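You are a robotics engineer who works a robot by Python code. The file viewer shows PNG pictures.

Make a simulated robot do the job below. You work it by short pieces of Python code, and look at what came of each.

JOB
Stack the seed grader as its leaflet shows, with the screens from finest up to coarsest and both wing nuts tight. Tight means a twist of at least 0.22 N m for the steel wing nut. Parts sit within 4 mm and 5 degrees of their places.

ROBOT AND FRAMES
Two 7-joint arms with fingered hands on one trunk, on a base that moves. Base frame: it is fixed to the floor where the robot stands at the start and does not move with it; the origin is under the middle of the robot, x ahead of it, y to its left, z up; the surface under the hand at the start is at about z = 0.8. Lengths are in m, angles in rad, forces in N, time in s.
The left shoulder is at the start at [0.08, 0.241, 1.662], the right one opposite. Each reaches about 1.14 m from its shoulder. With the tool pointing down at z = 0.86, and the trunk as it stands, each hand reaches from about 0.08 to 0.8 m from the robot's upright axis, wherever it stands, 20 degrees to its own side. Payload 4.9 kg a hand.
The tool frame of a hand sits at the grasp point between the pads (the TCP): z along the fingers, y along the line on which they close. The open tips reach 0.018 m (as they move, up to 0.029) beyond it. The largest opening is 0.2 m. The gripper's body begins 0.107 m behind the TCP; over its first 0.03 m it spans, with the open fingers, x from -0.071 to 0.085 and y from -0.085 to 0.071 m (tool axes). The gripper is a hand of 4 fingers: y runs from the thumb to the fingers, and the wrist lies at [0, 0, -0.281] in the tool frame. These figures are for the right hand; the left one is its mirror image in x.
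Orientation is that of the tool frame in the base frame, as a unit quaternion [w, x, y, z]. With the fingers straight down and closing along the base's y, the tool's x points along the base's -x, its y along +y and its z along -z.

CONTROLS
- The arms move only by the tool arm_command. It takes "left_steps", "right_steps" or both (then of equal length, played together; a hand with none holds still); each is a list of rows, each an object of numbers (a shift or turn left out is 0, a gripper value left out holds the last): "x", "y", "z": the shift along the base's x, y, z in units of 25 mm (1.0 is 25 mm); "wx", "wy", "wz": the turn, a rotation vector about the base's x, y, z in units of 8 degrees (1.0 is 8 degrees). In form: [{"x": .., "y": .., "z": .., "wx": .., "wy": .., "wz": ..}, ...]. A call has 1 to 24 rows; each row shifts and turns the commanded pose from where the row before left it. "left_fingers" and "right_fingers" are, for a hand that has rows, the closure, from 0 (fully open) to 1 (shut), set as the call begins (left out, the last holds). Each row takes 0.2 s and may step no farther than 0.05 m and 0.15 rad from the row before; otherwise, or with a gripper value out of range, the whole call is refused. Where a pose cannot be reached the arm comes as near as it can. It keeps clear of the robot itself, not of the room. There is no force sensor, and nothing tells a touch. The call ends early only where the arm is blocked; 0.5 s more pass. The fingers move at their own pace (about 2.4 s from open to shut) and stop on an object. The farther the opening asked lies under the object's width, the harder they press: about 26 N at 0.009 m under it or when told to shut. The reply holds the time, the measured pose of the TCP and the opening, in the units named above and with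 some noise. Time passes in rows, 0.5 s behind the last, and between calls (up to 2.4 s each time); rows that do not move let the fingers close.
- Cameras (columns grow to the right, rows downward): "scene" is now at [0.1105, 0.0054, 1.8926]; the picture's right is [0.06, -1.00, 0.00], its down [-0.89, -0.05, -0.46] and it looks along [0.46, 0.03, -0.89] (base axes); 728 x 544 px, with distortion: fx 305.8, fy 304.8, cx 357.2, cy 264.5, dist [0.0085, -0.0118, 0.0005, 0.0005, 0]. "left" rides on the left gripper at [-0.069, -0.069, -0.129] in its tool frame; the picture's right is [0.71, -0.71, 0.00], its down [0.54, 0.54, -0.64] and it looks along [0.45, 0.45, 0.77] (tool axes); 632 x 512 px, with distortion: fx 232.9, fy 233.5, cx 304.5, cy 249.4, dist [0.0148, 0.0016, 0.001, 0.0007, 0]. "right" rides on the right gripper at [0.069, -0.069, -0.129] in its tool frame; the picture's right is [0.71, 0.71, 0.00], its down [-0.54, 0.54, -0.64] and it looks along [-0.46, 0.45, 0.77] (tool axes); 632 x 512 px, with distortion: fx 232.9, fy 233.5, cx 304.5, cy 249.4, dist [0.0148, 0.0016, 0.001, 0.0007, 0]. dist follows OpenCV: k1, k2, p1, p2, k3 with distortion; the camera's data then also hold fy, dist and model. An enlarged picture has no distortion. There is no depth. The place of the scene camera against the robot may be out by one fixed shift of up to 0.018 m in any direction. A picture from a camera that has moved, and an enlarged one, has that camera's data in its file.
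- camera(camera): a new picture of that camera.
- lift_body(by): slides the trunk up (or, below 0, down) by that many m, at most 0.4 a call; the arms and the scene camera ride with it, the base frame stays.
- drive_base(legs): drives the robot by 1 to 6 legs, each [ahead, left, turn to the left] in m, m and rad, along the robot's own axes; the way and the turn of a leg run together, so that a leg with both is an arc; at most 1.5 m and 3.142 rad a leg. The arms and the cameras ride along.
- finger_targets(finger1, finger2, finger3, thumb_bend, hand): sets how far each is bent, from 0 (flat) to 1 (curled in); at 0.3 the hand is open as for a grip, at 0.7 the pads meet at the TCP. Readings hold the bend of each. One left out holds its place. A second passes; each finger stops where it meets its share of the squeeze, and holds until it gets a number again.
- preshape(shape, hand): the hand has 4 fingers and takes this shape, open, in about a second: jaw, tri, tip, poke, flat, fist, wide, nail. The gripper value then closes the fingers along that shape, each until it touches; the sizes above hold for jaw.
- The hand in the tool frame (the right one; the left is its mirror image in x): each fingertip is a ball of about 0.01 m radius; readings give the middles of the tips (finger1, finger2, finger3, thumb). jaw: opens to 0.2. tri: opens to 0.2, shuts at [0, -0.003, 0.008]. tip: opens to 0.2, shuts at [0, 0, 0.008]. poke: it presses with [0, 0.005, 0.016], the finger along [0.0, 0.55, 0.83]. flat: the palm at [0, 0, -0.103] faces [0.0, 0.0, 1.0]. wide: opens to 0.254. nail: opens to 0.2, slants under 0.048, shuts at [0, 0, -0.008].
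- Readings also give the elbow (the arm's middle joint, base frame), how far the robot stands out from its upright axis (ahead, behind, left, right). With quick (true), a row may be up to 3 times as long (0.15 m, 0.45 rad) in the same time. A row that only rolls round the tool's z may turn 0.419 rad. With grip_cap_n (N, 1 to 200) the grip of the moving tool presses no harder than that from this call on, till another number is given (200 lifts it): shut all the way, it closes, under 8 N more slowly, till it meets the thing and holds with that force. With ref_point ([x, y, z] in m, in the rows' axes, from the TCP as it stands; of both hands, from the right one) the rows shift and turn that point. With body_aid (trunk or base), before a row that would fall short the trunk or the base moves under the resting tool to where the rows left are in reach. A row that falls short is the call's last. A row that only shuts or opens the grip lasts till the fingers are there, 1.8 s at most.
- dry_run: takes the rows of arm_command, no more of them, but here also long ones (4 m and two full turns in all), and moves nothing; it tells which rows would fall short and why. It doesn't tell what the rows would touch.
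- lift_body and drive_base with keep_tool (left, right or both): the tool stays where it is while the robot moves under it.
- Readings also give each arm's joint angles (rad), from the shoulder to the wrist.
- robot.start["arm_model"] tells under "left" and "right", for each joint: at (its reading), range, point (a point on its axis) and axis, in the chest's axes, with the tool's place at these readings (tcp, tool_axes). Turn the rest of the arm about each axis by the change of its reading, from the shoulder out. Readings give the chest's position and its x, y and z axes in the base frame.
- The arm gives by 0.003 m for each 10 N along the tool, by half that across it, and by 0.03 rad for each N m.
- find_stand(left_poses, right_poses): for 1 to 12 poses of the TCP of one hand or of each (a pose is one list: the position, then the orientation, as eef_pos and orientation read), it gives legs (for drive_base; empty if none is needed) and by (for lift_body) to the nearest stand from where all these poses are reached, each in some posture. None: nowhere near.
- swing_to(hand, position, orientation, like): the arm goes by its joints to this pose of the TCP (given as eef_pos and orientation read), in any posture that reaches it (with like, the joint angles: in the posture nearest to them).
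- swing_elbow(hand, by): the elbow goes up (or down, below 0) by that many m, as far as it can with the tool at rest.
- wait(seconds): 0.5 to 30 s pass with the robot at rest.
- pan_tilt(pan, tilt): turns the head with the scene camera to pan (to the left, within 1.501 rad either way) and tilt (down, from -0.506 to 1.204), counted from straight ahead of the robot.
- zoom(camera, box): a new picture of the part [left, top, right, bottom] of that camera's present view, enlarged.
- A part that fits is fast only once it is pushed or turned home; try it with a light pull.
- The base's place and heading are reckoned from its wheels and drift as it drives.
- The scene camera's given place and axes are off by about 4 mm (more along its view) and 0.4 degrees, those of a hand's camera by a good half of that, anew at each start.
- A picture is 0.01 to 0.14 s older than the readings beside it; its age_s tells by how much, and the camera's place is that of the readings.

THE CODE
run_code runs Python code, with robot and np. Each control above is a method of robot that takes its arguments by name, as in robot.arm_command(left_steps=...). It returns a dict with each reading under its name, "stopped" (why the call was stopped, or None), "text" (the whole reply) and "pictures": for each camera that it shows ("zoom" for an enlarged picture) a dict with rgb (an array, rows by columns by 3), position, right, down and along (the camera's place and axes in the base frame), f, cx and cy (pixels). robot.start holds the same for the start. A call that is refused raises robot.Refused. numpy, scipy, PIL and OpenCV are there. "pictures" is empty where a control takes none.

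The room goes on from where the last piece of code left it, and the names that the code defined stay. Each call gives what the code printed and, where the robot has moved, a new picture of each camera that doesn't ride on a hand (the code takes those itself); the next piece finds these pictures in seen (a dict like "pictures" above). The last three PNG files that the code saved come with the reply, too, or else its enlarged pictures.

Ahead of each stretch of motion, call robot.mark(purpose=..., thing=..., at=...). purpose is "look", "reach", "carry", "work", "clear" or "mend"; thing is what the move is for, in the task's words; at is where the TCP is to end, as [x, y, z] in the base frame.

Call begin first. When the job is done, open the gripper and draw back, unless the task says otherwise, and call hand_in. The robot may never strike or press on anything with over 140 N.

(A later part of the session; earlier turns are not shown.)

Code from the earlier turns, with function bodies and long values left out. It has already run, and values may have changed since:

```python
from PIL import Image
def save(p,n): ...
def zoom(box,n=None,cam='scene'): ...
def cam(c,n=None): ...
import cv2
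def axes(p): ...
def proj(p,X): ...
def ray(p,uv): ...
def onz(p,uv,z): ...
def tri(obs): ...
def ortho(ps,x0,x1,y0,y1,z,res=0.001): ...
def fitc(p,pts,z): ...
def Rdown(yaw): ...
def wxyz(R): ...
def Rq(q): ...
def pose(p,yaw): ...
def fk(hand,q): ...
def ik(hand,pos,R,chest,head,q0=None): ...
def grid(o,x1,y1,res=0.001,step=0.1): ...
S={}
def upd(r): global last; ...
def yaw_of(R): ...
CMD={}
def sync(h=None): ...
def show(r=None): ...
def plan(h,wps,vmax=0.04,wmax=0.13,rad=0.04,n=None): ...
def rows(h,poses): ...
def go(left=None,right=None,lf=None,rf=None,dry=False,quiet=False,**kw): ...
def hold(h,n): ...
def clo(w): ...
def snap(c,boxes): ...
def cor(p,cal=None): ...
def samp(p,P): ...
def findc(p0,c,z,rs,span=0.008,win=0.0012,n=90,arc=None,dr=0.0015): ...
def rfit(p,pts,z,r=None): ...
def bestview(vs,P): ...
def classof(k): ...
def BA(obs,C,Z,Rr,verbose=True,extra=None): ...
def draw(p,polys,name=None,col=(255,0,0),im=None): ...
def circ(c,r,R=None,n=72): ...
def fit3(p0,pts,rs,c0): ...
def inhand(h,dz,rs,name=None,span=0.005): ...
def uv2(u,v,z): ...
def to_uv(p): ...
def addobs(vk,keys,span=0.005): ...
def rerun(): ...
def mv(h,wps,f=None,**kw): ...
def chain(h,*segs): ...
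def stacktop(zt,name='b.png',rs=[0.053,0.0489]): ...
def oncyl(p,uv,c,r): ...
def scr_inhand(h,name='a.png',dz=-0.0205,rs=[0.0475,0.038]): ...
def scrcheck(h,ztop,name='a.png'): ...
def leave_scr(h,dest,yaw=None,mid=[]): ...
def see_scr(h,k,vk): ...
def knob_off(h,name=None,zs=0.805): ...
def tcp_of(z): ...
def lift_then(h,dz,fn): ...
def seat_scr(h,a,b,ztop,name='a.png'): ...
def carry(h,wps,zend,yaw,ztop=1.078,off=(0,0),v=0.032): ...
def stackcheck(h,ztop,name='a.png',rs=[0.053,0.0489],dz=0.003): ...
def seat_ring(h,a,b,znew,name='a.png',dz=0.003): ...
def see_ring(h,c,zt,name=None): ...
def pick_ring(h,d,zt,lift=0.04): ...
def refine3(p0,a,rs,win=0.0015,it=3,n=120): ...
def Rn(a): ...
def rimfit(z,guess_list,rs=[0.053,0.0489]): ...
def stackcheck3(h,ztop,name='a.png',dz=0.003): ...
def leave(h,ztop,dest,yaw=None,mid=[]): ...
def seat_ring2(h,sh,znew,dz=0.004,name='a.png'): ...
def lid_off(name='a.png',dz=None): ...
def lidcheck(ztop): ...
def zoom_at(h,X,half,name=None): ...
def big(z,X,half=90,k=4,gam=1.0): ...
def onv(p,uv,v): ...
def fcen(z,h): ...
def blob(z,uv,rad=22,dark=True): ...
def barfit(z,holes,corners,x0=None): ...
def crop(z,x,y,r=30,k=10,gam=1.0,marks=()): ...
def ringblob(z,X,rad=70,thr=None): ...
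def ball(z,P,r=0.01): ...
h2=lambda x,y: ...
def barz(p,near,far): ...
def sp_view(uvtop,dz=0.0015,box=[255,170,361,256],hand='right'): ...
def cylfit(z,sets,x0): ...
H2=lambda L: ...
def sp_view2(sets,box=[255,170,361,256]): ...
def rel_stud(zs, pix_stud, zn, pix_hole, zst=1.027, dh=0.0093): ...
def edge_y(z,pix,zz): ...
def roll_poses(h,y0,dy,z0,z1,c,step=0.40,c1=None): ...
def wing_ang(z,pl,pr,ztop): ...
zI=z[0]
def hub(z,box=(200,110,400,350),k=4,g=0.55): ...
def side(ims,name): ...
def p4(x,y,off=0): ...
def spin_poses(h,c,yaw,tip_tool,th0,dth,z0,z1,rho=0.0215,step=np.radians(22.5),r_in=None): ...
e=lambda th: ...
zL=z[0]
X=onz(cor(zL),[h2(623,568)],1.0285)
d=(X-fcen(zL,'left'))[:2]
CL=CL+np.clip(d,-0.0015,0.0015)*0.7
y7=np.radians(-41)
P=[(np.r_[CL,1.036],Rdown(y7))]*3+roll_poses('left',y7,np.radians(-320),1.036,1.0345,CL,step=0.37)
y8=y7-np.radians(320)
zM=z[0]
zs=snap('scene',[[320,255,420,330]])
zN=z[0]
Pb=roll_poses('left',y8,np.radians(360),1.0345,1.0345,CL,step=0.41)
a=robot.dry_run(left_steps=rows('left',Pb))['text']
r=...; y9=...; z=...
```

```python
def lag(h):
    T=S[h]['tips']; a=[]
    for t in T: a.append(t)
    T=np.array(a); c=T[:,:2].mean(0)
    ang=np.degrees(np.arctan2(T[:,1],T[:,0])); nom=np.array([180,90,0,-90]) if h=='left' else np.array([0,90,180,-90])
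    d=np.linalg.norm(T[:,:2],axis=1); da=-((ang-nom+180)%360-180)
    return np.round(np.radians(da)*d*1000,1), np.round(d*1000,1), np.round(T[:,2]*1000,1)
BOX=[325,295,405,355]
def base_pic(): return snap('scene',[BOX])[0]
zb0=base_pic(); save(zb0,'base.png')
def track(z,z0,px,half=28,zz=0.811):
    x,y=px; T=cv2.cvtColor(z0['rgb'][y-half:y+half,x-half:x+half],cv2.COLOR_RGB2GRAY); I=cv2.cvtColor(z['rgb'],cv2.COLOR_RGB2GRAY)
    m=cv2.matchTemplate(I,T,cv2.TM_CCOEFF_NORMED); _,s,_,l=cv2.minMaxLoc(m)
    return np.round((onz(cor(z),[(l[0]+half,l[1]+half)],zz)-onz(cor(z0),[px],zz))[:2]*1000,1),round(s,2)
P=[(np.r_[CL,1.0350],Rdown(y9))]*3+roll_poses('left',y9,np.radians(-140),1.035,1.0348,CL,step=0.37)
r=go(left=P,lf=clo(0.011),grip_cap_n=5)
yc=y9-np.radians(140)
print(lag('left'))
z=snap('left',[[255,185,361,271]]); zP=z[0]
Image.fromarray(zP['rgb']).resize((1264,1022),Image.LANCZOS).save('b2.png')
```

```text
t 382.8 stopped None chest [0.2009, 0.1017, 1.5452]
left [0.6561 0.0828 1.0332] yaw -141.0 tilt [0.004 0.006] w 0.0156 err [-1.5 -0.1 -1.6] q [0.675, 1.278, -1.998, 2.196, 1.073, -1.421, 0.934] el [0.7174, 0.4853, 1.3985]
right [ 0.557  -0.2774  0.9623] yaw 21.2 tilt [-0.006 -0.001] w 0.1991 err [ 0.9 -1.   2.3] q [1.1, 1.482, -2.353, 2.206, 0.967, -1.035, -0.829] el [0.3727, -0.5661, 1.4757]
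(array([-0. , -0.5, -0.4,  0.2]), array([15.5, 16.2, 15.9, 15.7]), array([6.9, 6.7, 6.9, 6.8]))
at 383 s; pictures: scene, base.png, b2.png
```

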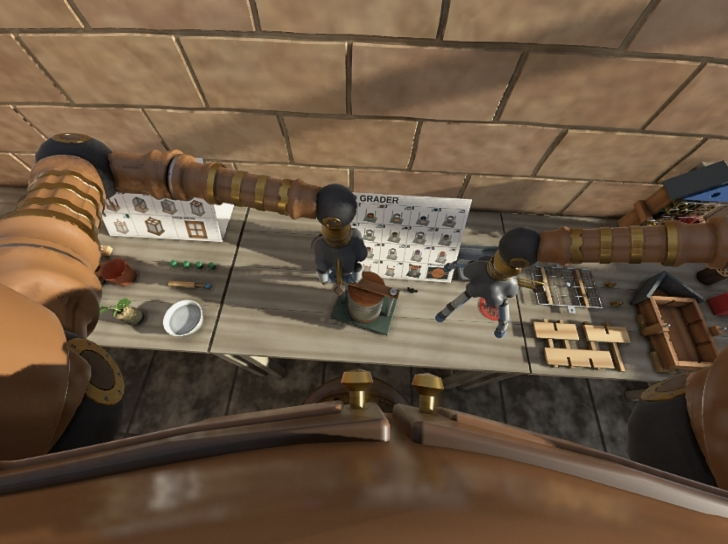

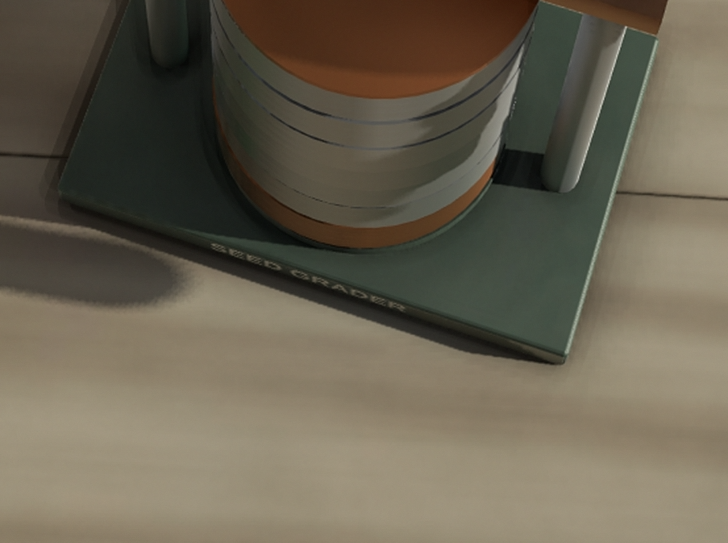

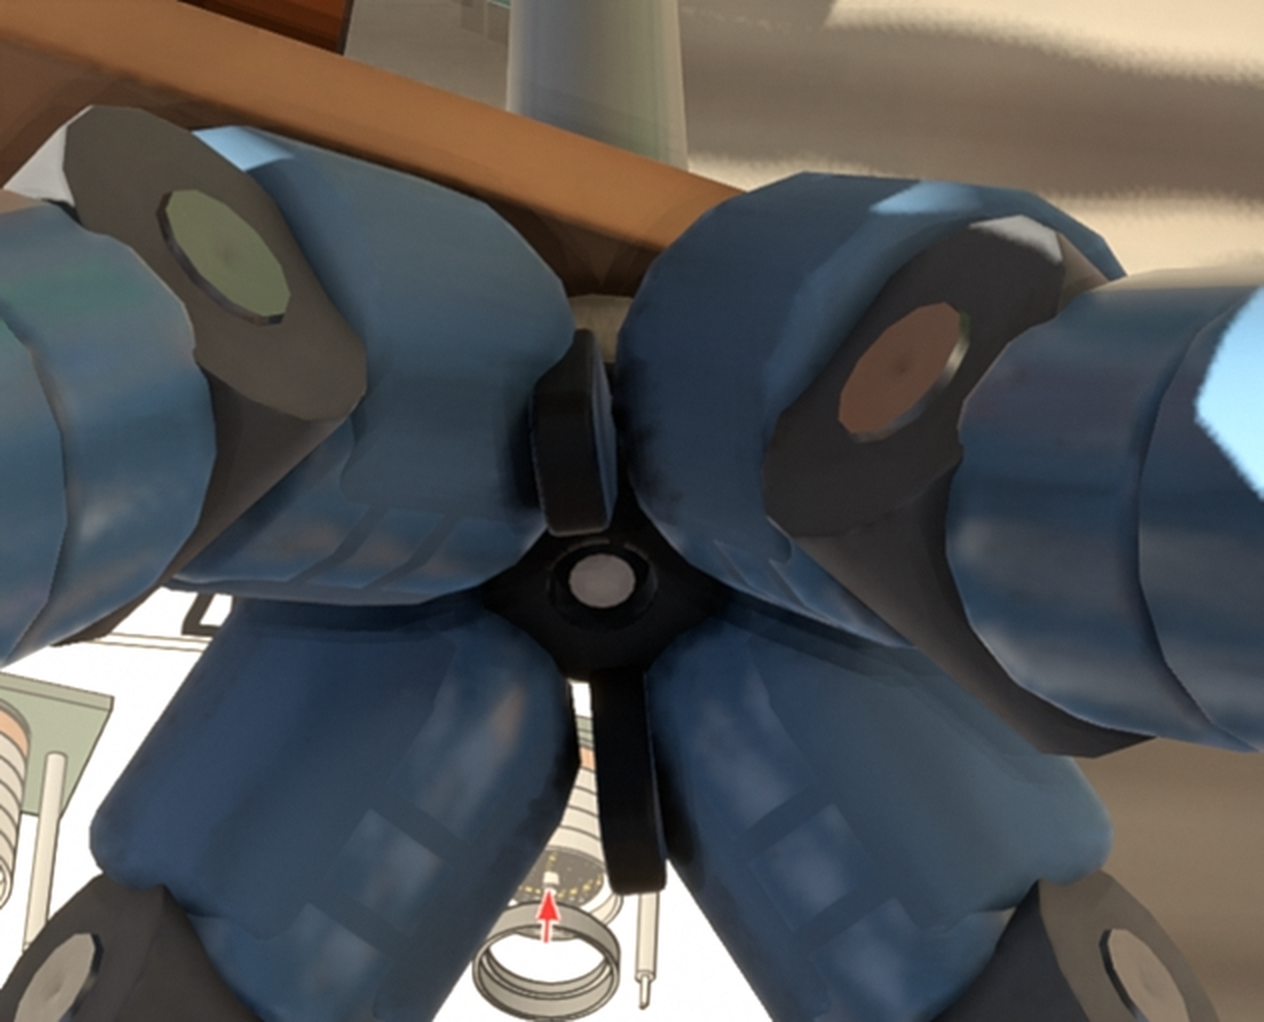

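```python
def wingx(z,rows_=(405,435)):
    a=z['rgb'][rows_[0]:rows_[1],230:420].astype(float); m=(a.max(2)<32)
    return round(230+np.nonzero(m)[1].mean(),1) if m.sum()>80 else None
w0=wingx(zP); print('wing x',w0, track(base_pic(),zb0,(563,352)))
def step_turn(h,yc,dy,z,c,n=2,**kw):
    P=[(np.r_[c,z],Rdown(yc+dy*(i+1)/n)) for i in range(n)]
    go(**{h:P},quiet=True,**kw); return yc+dy
for i in range(10):
    yc=step_turn('left',yc,np.radians(-24),1.0345,CL)
    zq=snap('left',[[255,185,361,271]])[0]; zb=base_pic()
    tr=track(zb,zb0,(563,352)); lg=lag('left'); wx=wingx(zq)
    print(round(np.degrees(yc)),'yaw err',round((np.degrees(yaw_of(S['left']['R'])-yc)+180)%360-180,2),'wing',wx,'base',tr,lg)
    if np.linalg.norm(tr[0])>3.5 or wx is None or abs(wx-w0)>9 or lg[0].mean()>1.3 or last['stopped']: break
Image.fromarray(zq['rgb']).resize((1264,1022),Image.LANCZOS).save('b2.png'); save(zb,'base.png')
```

```text
wing x 321.6 (array([0.2, 0.2]), 0.99)
-165 yaw err 0.06 wing 319.5 base (array([ 0. , -0.1]), 1.0) (array([-0. , -0.5, -0.4,  0.2]), array([15.5, 16.2, 15.9, 15.7]), array([6.9, 6.7, 6.9, 6.8]))
-189 yaw err 0.28 wing 322.7 base (array([-0.1,  0.1]), 0.99) (array([-0.4,  0.4, -0.4,  0.2]), array([14.6, 14.4, 15.9, 15.7]), array([7.3, 6.4, 6.9, 6.8]))
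-213 yaw err 0.12 wing 318.9 base (array([0.1, 0. ]), 0.99) (array([ 0.3,  0.8, -0.4,  0.4]), array([16.7, 15.6, 15.9, 16. ]), array([6.8, 6.8, 6.9, 6.6]))
-237 yaw err 0.38 wing 321.1 base (array([-0. ,  0.1]), 0.99) (array([ 0.2, -1.6,  0.9, -0. ]), array([14.7, 16. , 16.1, 14.9]), array([6.9, 6.3, 6.6, 7.4]))
-261 yaw err 0.01 wing 319.4 base (array([0.2, 0. ]), 1.0) (array([ 0.3, -0.6, -0.2, -0. ]), array([16.1, 15.8, 15.8, 14.9]), array([6.9, 6.7, 6.6, 7.4]))
-285 yaw err 0.21 wing 321.4 base (array([-0.1,  0.2]), 0.99) (array([-0.5, -1.6,  0.5, -0. ]), array([14.7, 15.8, 16.9, 14.9]), array([6.5, 7. , 6.8, 7.4]))
-309 yaw err 0.44 wing 320.3 base (array([ 0.2, -0. ]), 1.0) (array([ 0.1, -1.6, -0.1,  0.5]), array([15.4, 15.8, 15.9, 15.9]), array([7. , 7. , 6.9, 7.4]))
-333 yaw err 0.18 wing 314.7 base (array([ 0. , -0.2]), 0.99) (array([-0. ,  0.1,  1.2,  0.2]), array([15.3, 16. , 16. , 15. ]), array([6.6, 6.6, 6.5, 7.1]))
-357 yaw err 0.09 wing 323.3 base (array([0. , 0.3]), 0.99) (array([-0. , -0.4,  1.2,  0.1]), array([15.3, 15.2, 16. , 15.6]), array([6.6, 5.7, 6.5, 6.5]))
-381 yaw err 0.02 wing 325.7 base (array([0. , 0.1]), 1.0) (array([-0. ,  0.1,  1.2,  0.1]), array([15.3, 15.7, 16. , 15.6]), array([6.6, 5.9, 6.5, 6.5]))
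at 393 s; pictures: scene, b2.png, base.png
```

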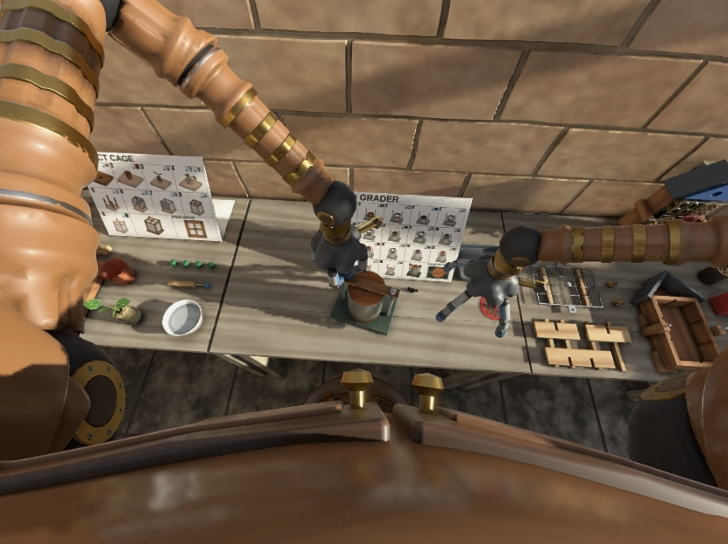

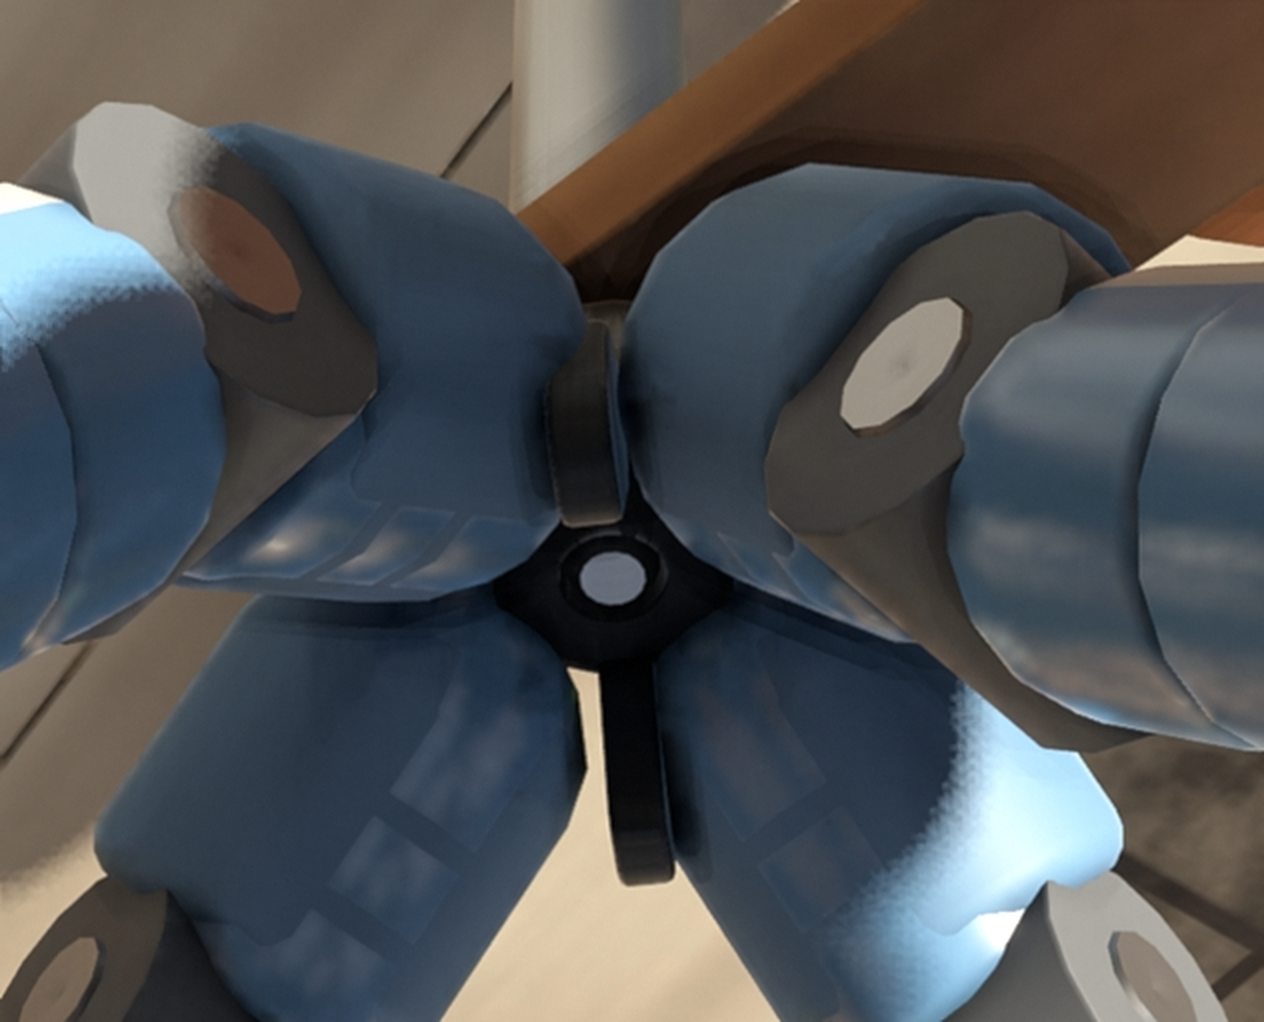

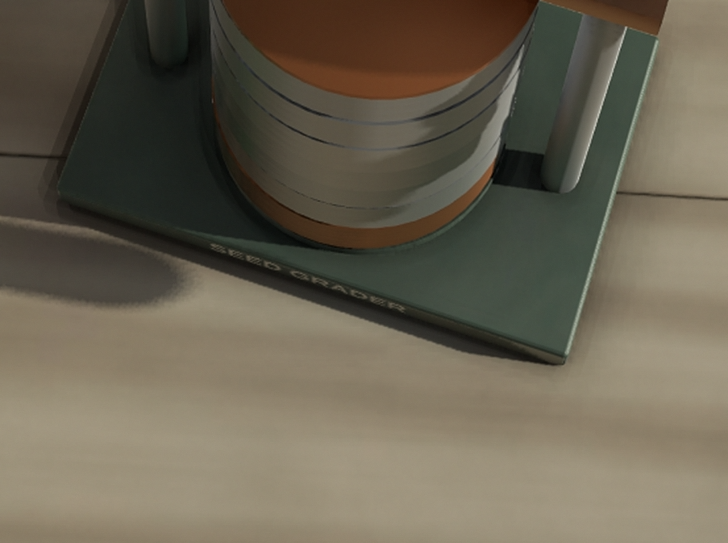

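```python
r=go(left=hold('left',2),lf=clo(0.056))
z=snap('left',[[255,185,361,271]]); zQ=z[0]; print(tcp_of(zQ))
side([hub(q,(230,110,390,350)) for q in (zN,zQ)],'cmp.png')
```

```text
t 394.1 stopped None chest [0.2018, 0.1006, 1.5413]
left [0.6568 0.084  1.0339] yaw -21.0 tilt [-0.008  0.003] w 0.0561 err [-0.8  1.1 -0.6] q [0.311, 1.82, -2.386, 2.197, 1.267, -0.771, -2.971] el [0.7654, 0.346, 1.622]
right [ 0.5579 -0.277   0.9624] yaw 21.2 tilt [-0.006 -0.001] w 0.1991 err [ 1.8 -0.6  2.4] q [1.101, 1.489, -2.347, 2.213, 0.972, -1.038, -0.827] el [0.3728, -0.5672, 1.4742]
[0.6563 0.0827 1.0358]
at 394 s; pictures: scene, cmp.png
```

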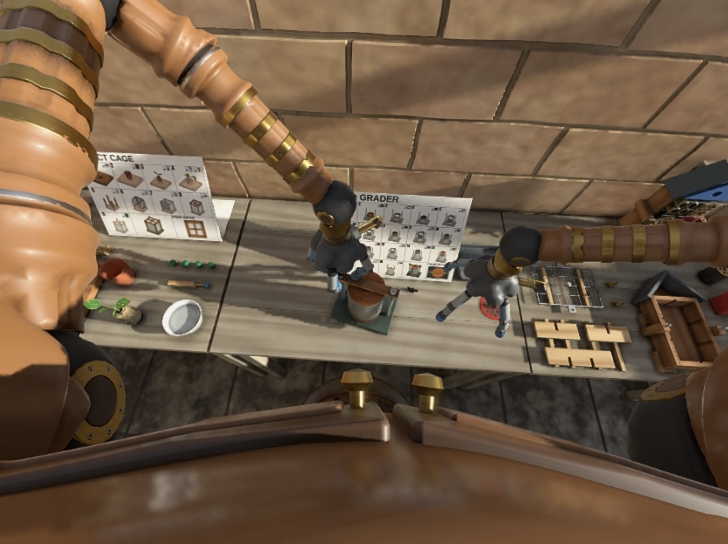

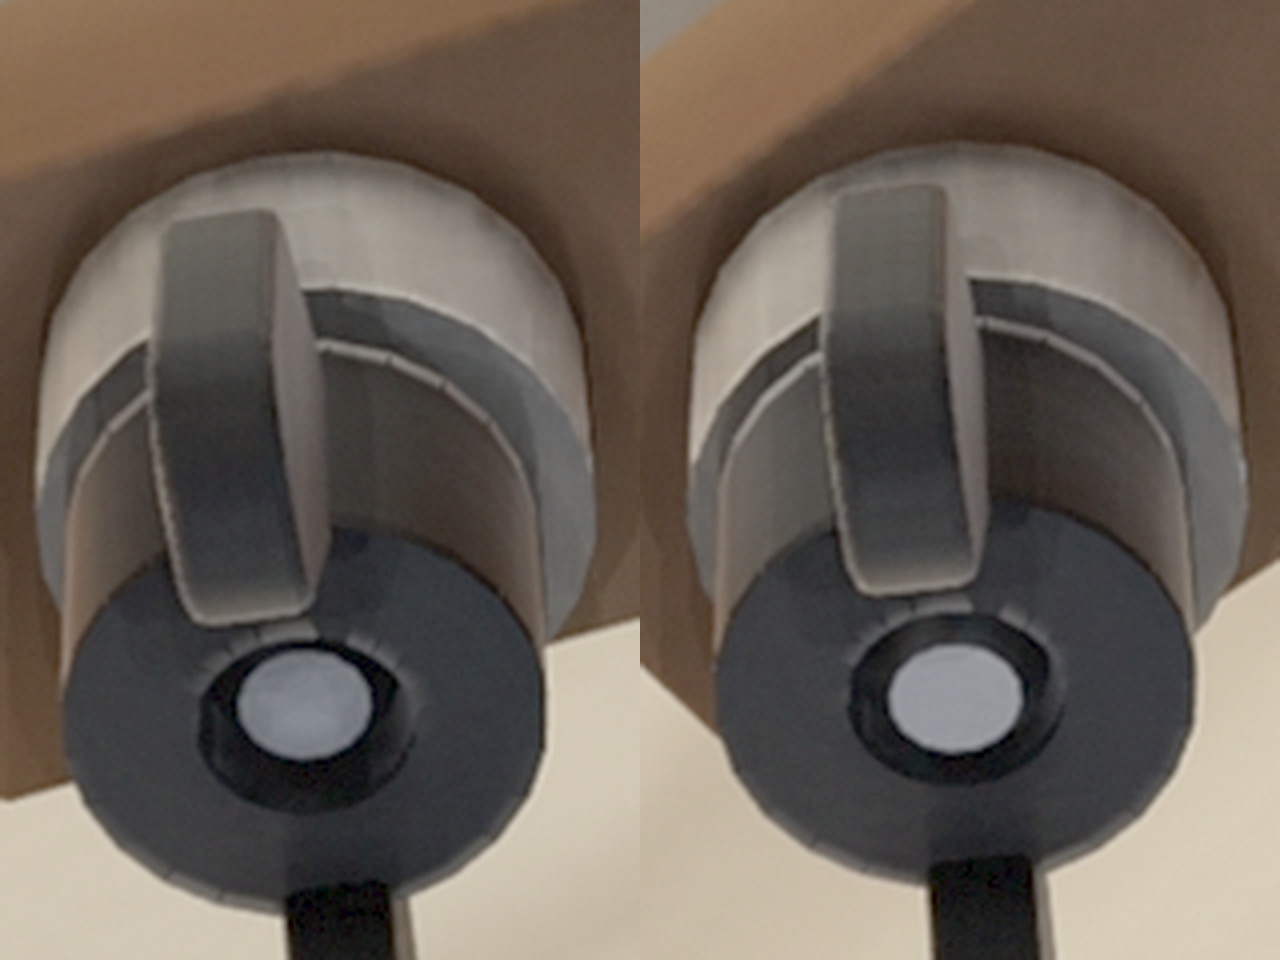

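```python
Pb=roll_poses('left',yc,np.radians(270),1.0345,1.0345,CL,step=0.41)
r=go(left=Pb,quiet=True); yc=yc+np.radians(270); y_start=yc
r=go(left=[(np.r_[CL,1.0345],Rdown(yc))]*3,lf=clo(0.011),grip_cap_n=5)
zq=snap('left',[[255,185,361,271]])[0]; zq0=zq
print(lag('left'))
Image.fromarray(zq['rgb']).resize((1264,1022),Image.LANCZOS).save('b2.png')
```

```text
t 398.9 stopped None chest [0.2012, 0.1019, 1.5378]
left [0.6563 0.0835 1.033 ] yaw -111.1 tilt [-0.002  0.003] w 0.0144 err [-1.3  0.6 -1.5] q [0.747, 1.124, -1.909, 2.201, 1.019, -1.583, 1.361] el [0.6813, 0.4977, 1.3329]
right [ 0.5571 -0.2749  0.9601] yaw 21.2 tilt [-0.006 -0.001] w 0.1991 err [1.  1.5 0.1] q [1.101, 1.492, -2.346, 2.217, 0.977, -1.038, -0.829] el [0.3719, -0.5694, 1.4749]
(array([ 0.1,  0.3,  0.8, -0.2]), array([16.6, 17.3, 15.1, 17. ]), array([6.6, 6.5, 7.9, 8.1]))
at 399 s; pictures: scene, b2.png
```

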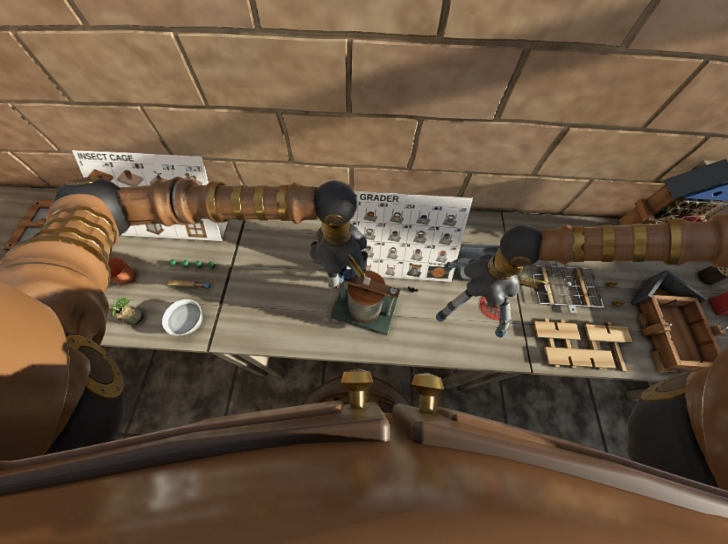

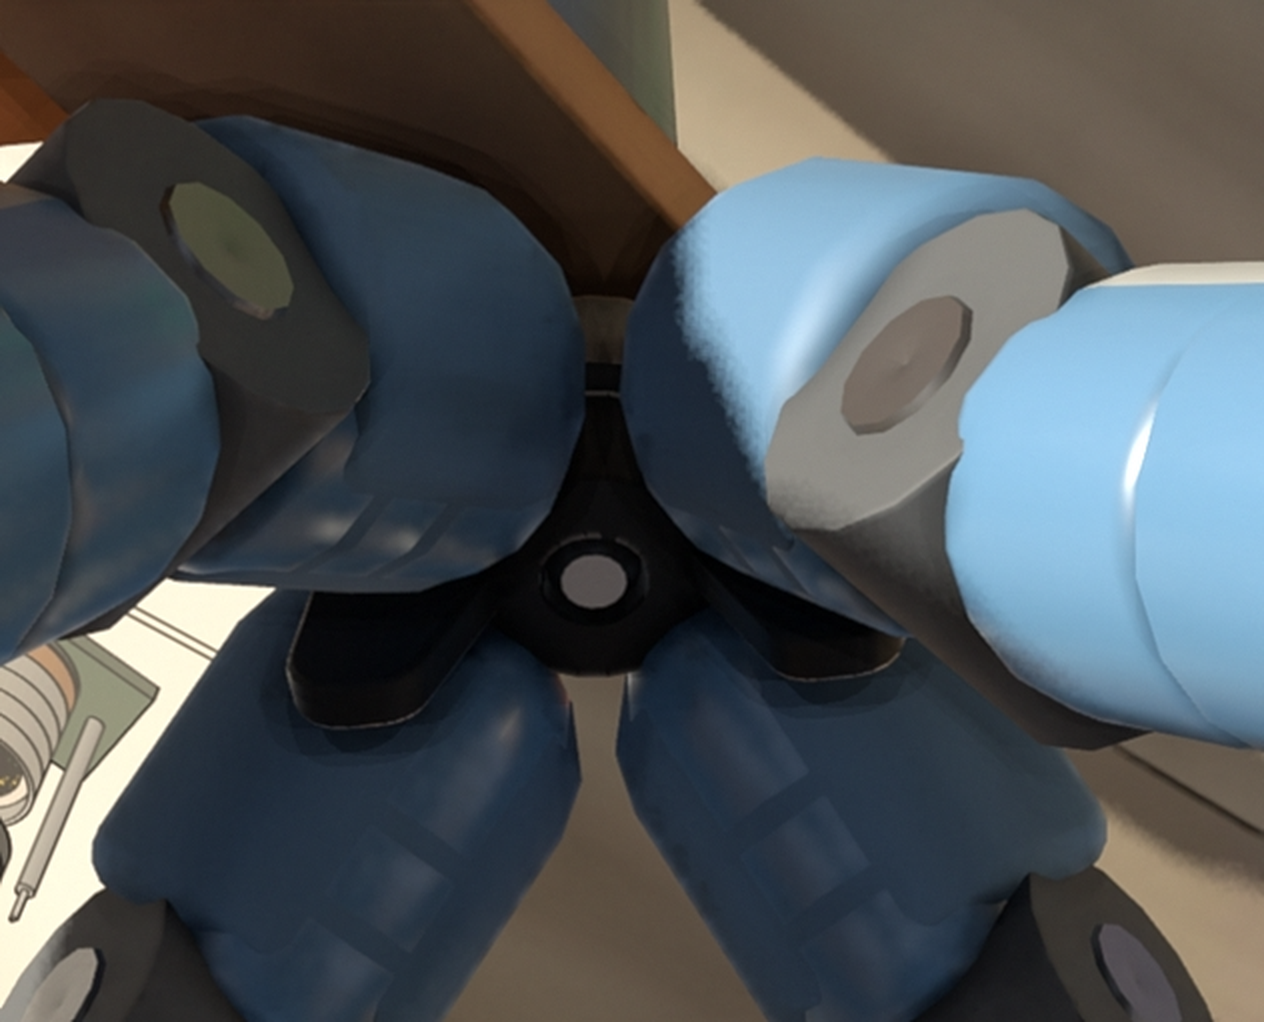

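```python
def wingy(z,cols=(170,195)):
    a=z['rgb'][300:430,cols[0]:cols[1]].astype(float); m=((a[...,2]-a[...,0])<14)&(a.max(2)<60)
    r_=np.nonzero(m.mean(1)>0.6)[0]
    return int(300+r_.max()) if len(r_) else None
w0=wingy(zq0); print(w0)
for i in range(11):
    yc=step_turn('left',yc,np.radians(-22),1.0345,CL)
    zq=snap('left',[[255,185,361,271]])[0]; zb=base_pic()
    tr=track(zb,zb0,(563,352)); lg=lag('left'); wx=wingy(zq)
    print(round(np.degrees(yc)),'yaw err',round((np.degrees(yaw_of(S['left']['R'])-yc)+180)%360-180,2),'wing',wx,'base',tr,lg)
    if np.linalg.norm(tr[0])>3.5 or wx is None or abs(wx-w0)>10 or lg[0].mean()>1.2 or last['stopped']: break
Image.fromarray(zq['rgb']).resize((1264,1022),Image.LANCZOS).save('b2.png'); save(zb,'base.png')
```

```text
368
-133 yaw err 0.03 wing 365 base (array([-0.1,  0.2]), 0.99) (array([-0.4,  0.3,  0.8, -0.2]), array([16.3, 17.3, 15.1, 17. ]), array([7.1, 6.5, 7.9, 8.1]))
-155 yaw err 0.07 wing 366 base (array([-0.1,  0. ]), 0.99) (array([ 0.3,  0.2,  0.8, -0.2]), array([15. , 16.3, 15.1, 15.9]), array([8.4, 7.2, 7.9, 7.6]))
-177 yaw err 0.21 wing 363 base (array([-0. ,  0.2]), 0.99) (array([0.3, 0.2, 0.8, 0.1]), array([15. , 16.3, 15.1, 16.4]), array([8.4, 7.2, 7.9, 7.9]))
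-199 yaw err 0.24 wing 364 base (array([-0.1, -0. ]), 0.99) (array([-0.5,  1.9,  1.3,  0.1]), array([16.5, 16.8, 14.8, 16.4]), array([8.8, 5.9, 7.5, 7.9]))
-221 yaw err 0.14 wing 373 base (array([-0.1, -0. ]), 0.99) (array([0.1, 1.9, 1.3, 0.1]), array([15.4, 16.8, 14.8, 16.4]), array([7.2, 5.9, 7.5, 7.9]))
-243 yaw err 0.33 wing 379 base (array([-0. ,  0.1]), 0.99) (array([-0.3,  1.9,  1.3,  0.1]), array([14.9, 16.8, 14.8, 16.4]), array([7.9, 5.9, 7.5, 7.9]))
at 404 s; pictures: scene, b2.png, base.png
```

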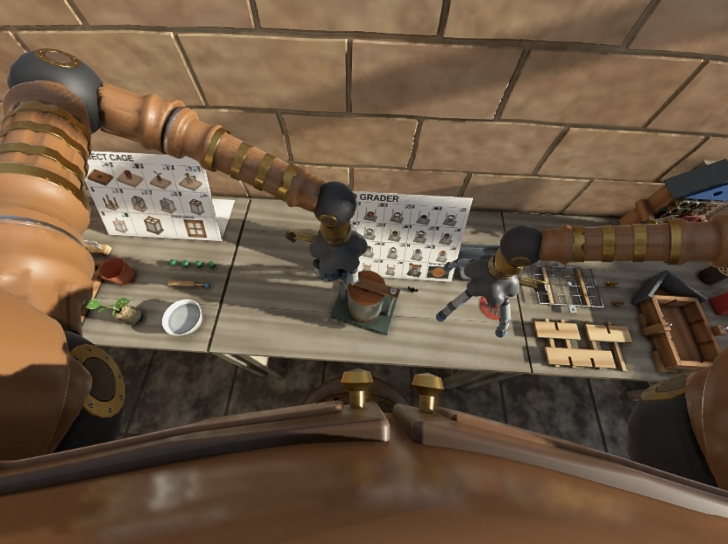

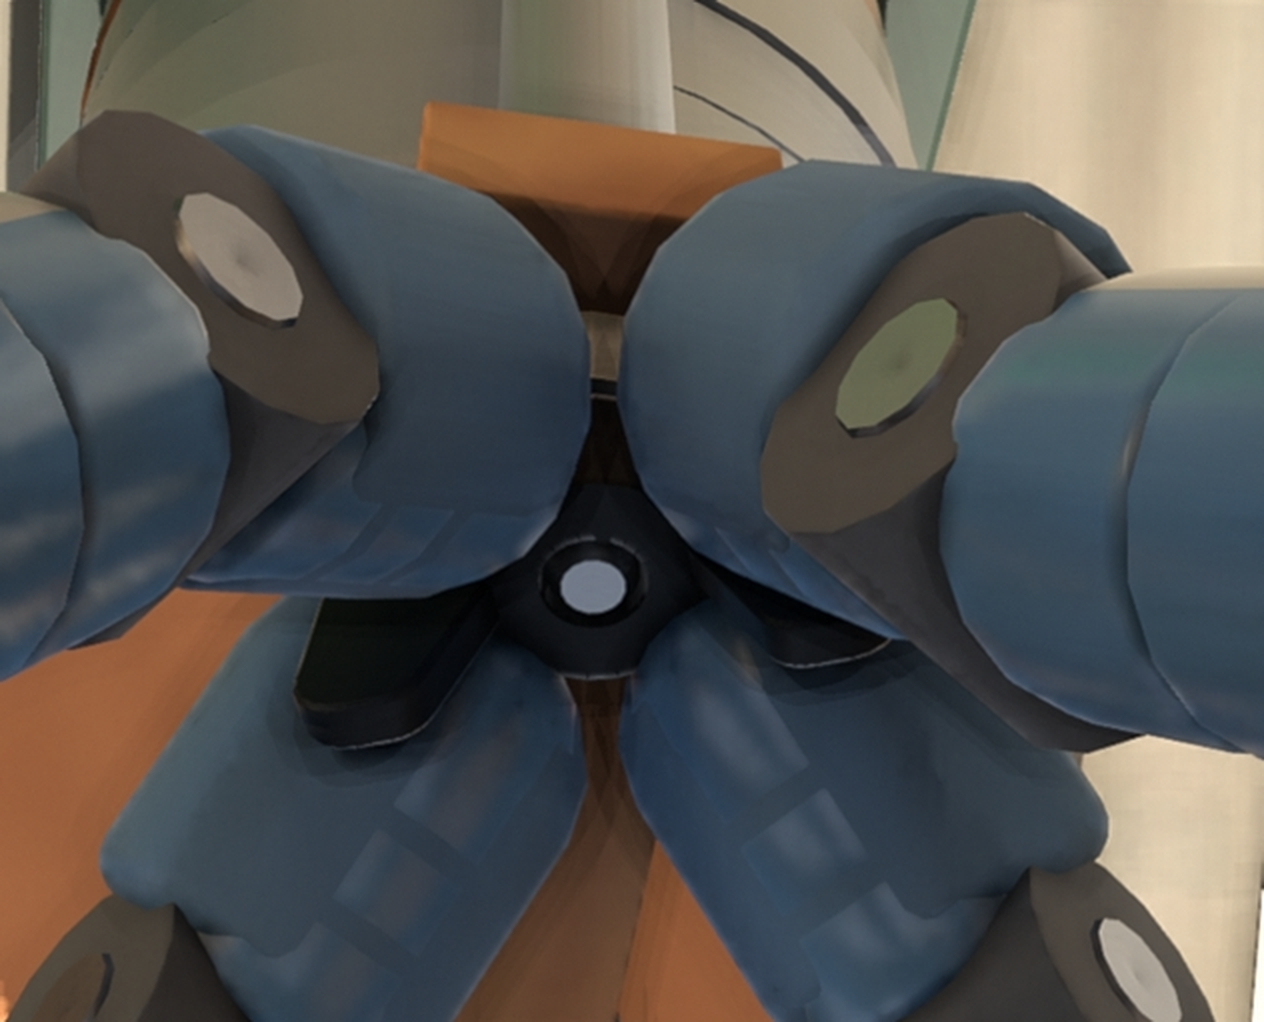

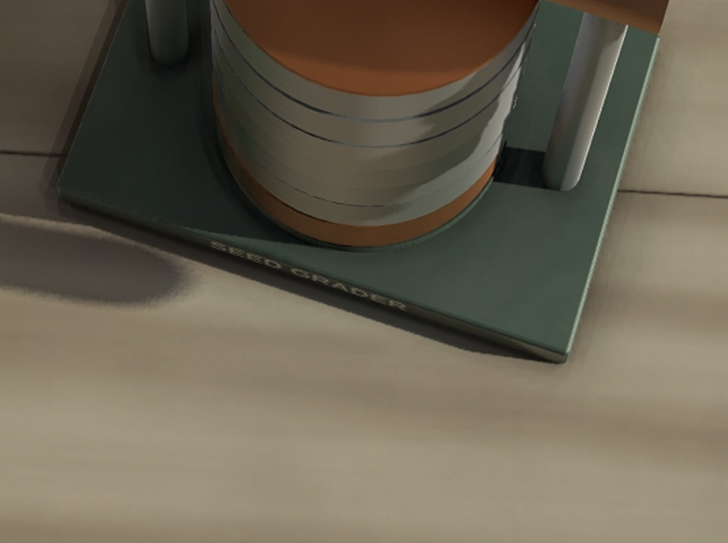

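```python
robot.mark(purpose="work",thing="left wing nut",at=[CL[0],CL[1],1.0345])
hist=[]
for i in range(2):
    yc=step_turn('left',yc,np.radians(-20),1.0345,CL,lf=clo(0.008),grip_cap_n=15)
    zq=snap('left',[[255,185,361,271]])[0]; zb=base_pic(); hist.append(zq)
    tr=track(zb,zb0,(563,352)); lg=lag('left'); wx=wingy(zq)
    print(round(np.degrees(yc)),'yaw err',round((np.degrees(yaw_of(S['left']['R'])-yc)+180)%360-180,2),'wing',wx,'base',tr,lg)
    if np.linalg.norm(tr[0])>3.5 or last['stopped']: break
side([Image.fromarray(q['rgb']) for q in hist],'cmp.png')
```

```text
-263 yaw err 0.54 wing 383 base (array([ 0.3, -0.2]), 0.99) (array([-0. ,  2.3,  1.3,  0.2]), array([12.6, 14.9, 14.8, 14.4]), array([6.8, 6.6, 7.5, 7.3]))
-283 yaw err 0.66 wing 388 base (array([-0.2,  0. ]), 0.99) (array([-0. ,  2.9,  1.3,  0.2]), array([12.6, 15.5, 14.8, 14.4]), array([6.8, 5.4, 7.5, 7.3]))
at 406 s; pictures: scene, cmp.png
```

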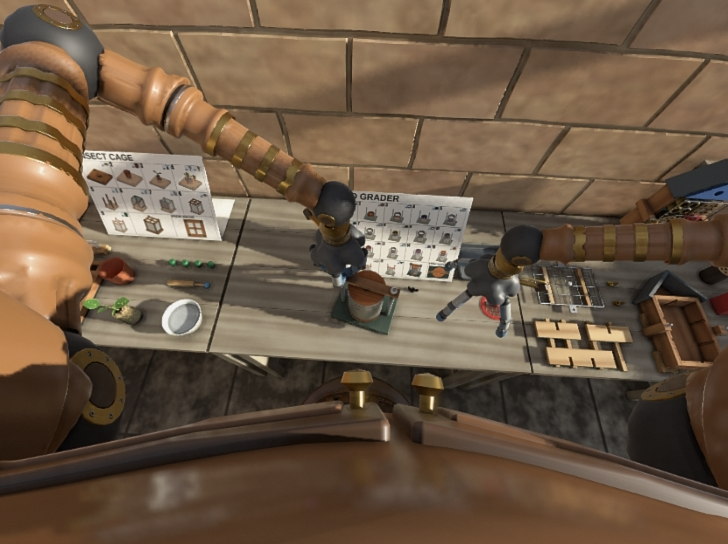

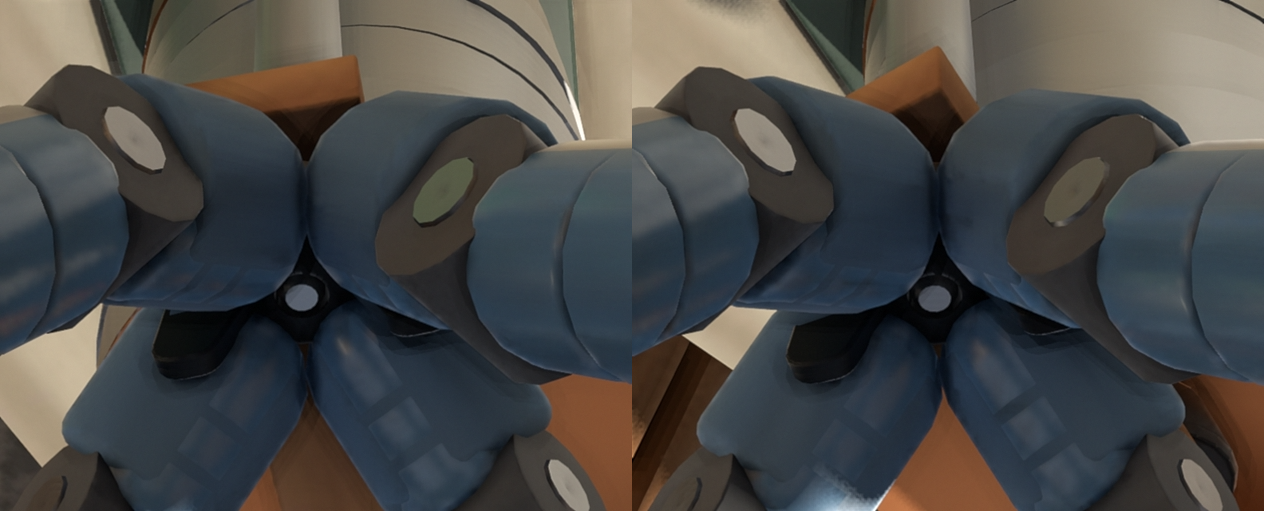

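```python
hist=[]
for i in range(2):
    yc=step_turn('left',yc,np.radians(-20),1.0345,CL)
    zq=snap('left',[[255,185,361,271]])[0]; zb=base_pic(); hist.append(zq)
    tr=track(zb,zb0,(563,352)); lg=lag('left'); wx=wingy(zq)
    print(round(np.degrees(yc)),'yaw err',round((np.degrees(yaw_of(S['left']['R'])-yc)+180)%360-180,2),'wing',wx,'base',tr,lg)
    if np.linalg.norm(tr[0])>3.5 or last['stopped']: break
side([Image.fromarray(q['rgb']) for q in hist],'cmp.png')
```

```text
-303 yaw err 0.9 wing 396 base (array([-0.1,  0. ]), 0.99) (array([1.1, 7.3, 1.9, 0.2]), array([11.2, 16.9, 16.8, 14.4]), array([5.2, 6.1, 7.7, 7.3]))
-323 yaw err 0.81 wing None base (array([ 0.2, -0. ]), 1.0) (array([ 2.3, 10.2,  3.3,  0.2]), array([ 9.6, 17.6, 17.7, 14.4]), array([5.1, 6.4, 8.9, 7.3]))
at 407 s; pictures: scene, cmp.png
```

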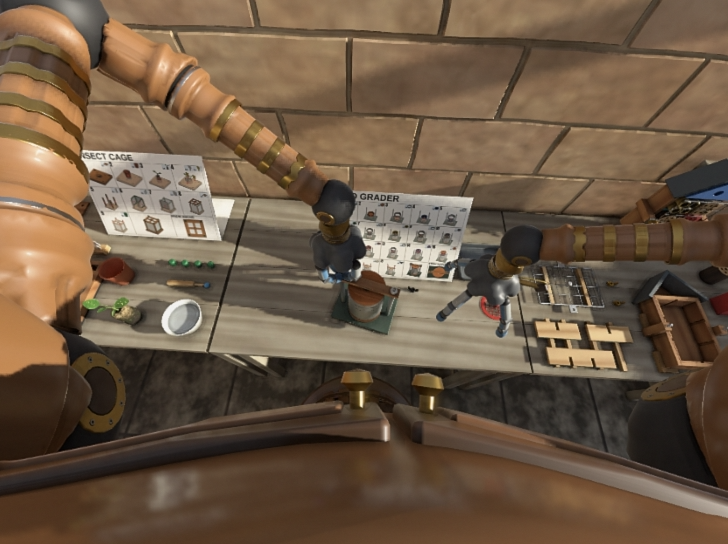

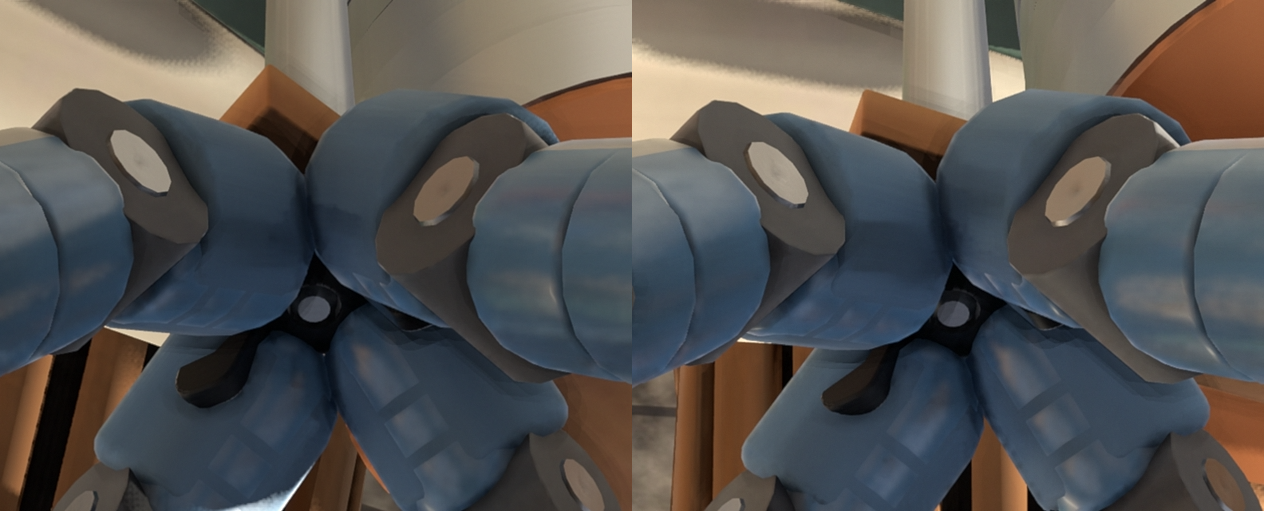

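```python
show()
zT=zq
zs=snap('scene',[[320,255,420,330]]); save(zs[0],'sc.png')
print(onz(cor(zs[0]),[(533,247)],1.027))
zfull=cam('left'); zfull['cam']='left'; save(zfull,'l.png')
zw=snap('left',[[150,20,470,279]])[0]; save(zw,'lw.png')
for k in range(4):
    p=cam('left'); print(np.degrees(np.arctan2(p['right'][1],p['right'][0])))
```

```text
t 407.3 stopped None chest [0.2029, 0.1015, 1.5363]
left [0.6593 0.0844 1.034 ] yaw 37.8 tilt [ 0.003 -0.003] w 0.0137 err [ 1.7  1.5 -0.5] q [0.421, 1.717, -2.272, 2.208, 1.227, -0.929, -2.002] el [0.7618, 0.3902, 1.5744]
right [ 0.5586 -0.2766  0.961 ] yaw 21.2 tilt [-0.006 -0.001] w 0.1991 err [ 2.5 -0.2  1. ] q [1.103, 1.496, -2.344, 2.222, 0.977, -1.04, -0.826] el [0.3732, -0.5683, 1.4725]
[ 0.5887 -0.0465  1.027 ]
-97.18684706973218
-97.18684706973218
-97.18684706973218
-97.18684706973218
at 407 s; pictures: sc.png, l.png, lw.png
```

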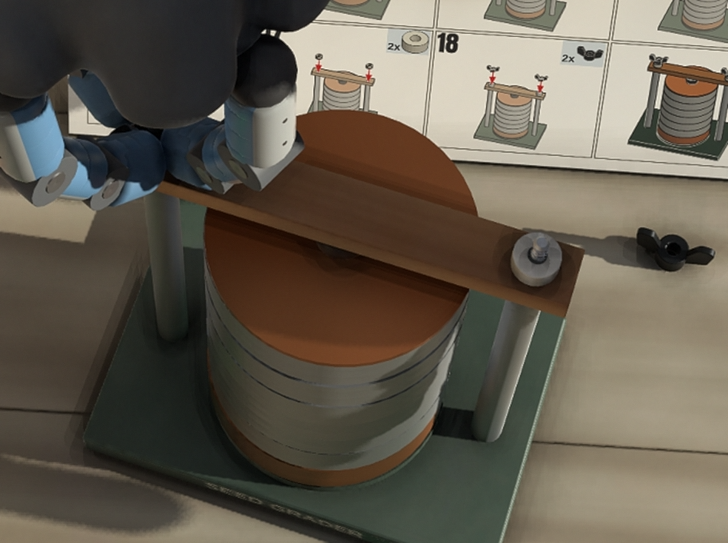

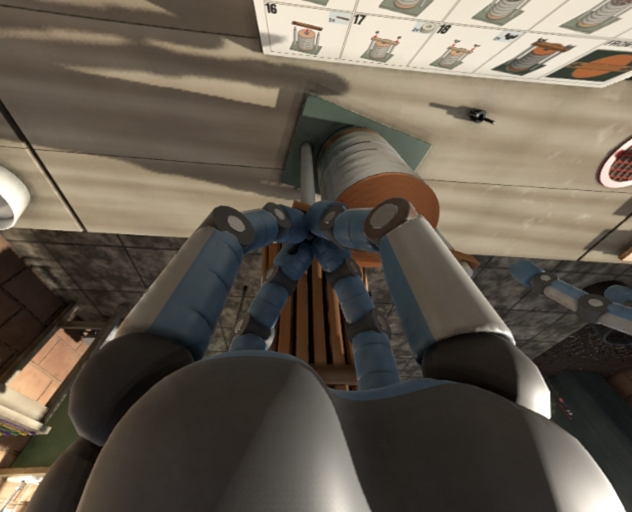

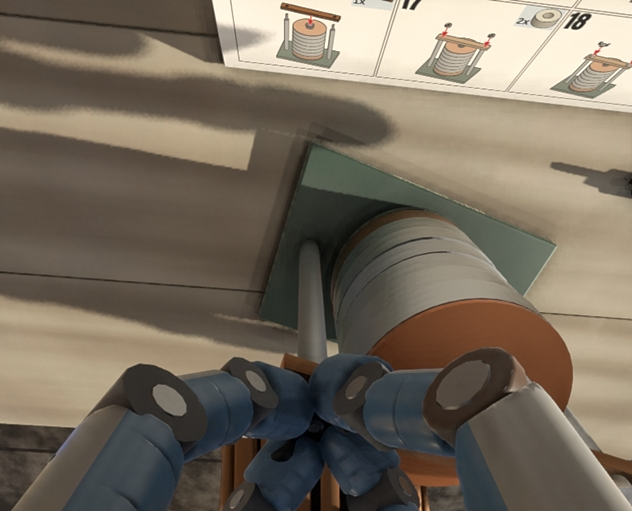

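```python
hist=[]
for i in range(2):
    yc=step_turn('left',yc,np.radians(-14),1.0345,CL)
    zq=snap('left',[[255,185,361,271]])[0]; zb=base_pic(); hist.append(zq)
    tr=track(zb,zb0,(563,352)); lg=lag('left')
    print(round(np.degrees(yc)),'yaw err',round((np.degrees(yaw_of(S['left']['R'])-yc)+180)%360-180,2),'base',tr,lg,'err',np.round((S['left']['p']-CMD['left'][0])*1000,1),S['left']['q'])
    if np.linalg.norm(tr[0])>2.5 or last['stopped'] or lg[0].max()>15: break
side([Image.fromarray(q['rgb']) for q in hist],'cmp.png')
```

```text
-337 yaw err 1.24 base (array([-2.5, -0.5]), 0.99) (array([ 2.8, 15.6,  5.2,  0.2]), array([ 6.1, 18.9, 19.3, 14.4]), array([0.4, 4.6, 9.6, 7.3])) err [ 2.4  0.4 -0.1] [0.398, 1.744, -2.293, 2.208, 1.234, -0.895, -2.222]
at 408 s; pictures: scene, cmp.png
```

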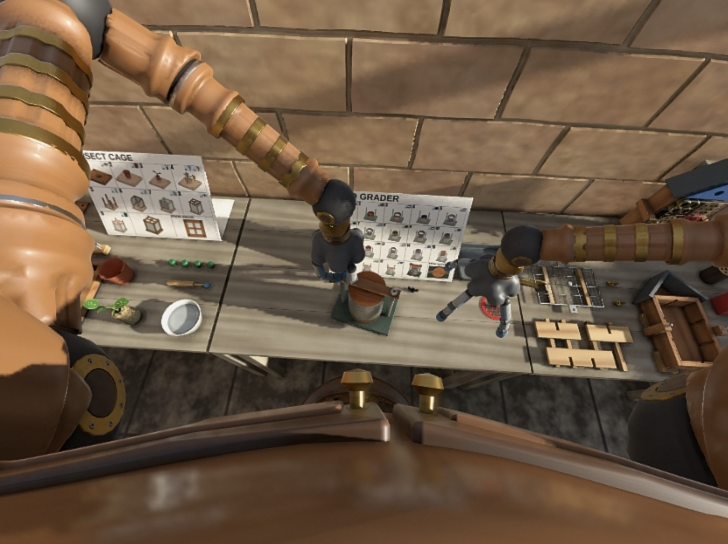

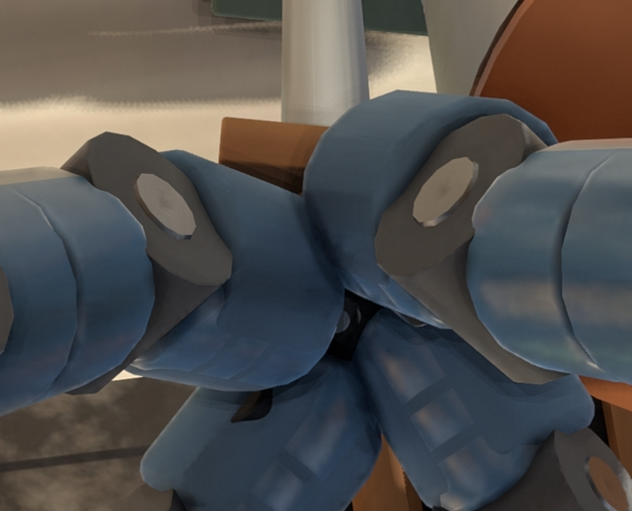

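```python
q_before=np.array(S['left']['q']); yb=yaw_of(S['left']['R']); zw0=snap('left',[[150,20,470,279]])[0]
robot.mark(purpose="clear",thing="left wing nut",at=[CL[0],CL[1],1.0345])
r=go(left=hold('left',3),lf=clo(0.056))
print('dq',np.array(S['left']['q'])-q_before,'dyaw',np.degrees(yaw_of(S['left']['R'])-yb), lag('left'))
zU=snap('left',[[255,185,361,271]])[0]; zw1=snap('left',[[150,20,470,279]])[0]
print(track(base_pic(),zb0,(563,352)))
Image.fromarray(zU['rgb']).resize((1264,1022),Image.LANCZOS).save('b2.png')
side([Image.fromarray(q['rgb']) for q in (zw0,zw1)],'cmp.png')
```

```text
t 409.5 stopped None chest [0.202, 0.1018, 1.5368]
left [0.6557 0.0822 1.0347] yaw 23.1 tilt [-0.002 -0.   ] w 0.0572 err [-1.9 -0.7  0.2] q [0.396, 1.745, -2.295, 2.21, 1.239, -0.89, -2.241] el [0.7668, 0.3828, 1.5873]
right [ 0.5585 -0.2766  0.961 ] yaw 21.2 tilt [-0.006 -0.001] w 0.1991 err [ 2.4 -0.2  1. ] q [1.103, 1.496, -2.342, 2.222, 0.979, -1.04, -0.827] el [0.3729, -0.5673, 1.4744]
dq [-0.002  0.001 -0.002  0.002  0.005  0.005 -0.019] dyaw -1.1685363014980543 (array([-0. ,  0.2,  0.2,  0.4]), array([38.2, 37.7, 37.8, 38. ]), array([8. , 7.7, 7.7, 7.8]))
(array([-2.2, -0.7]), 0.99)
at 410 s; pictures: scene, b2.png, cmp.png
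```

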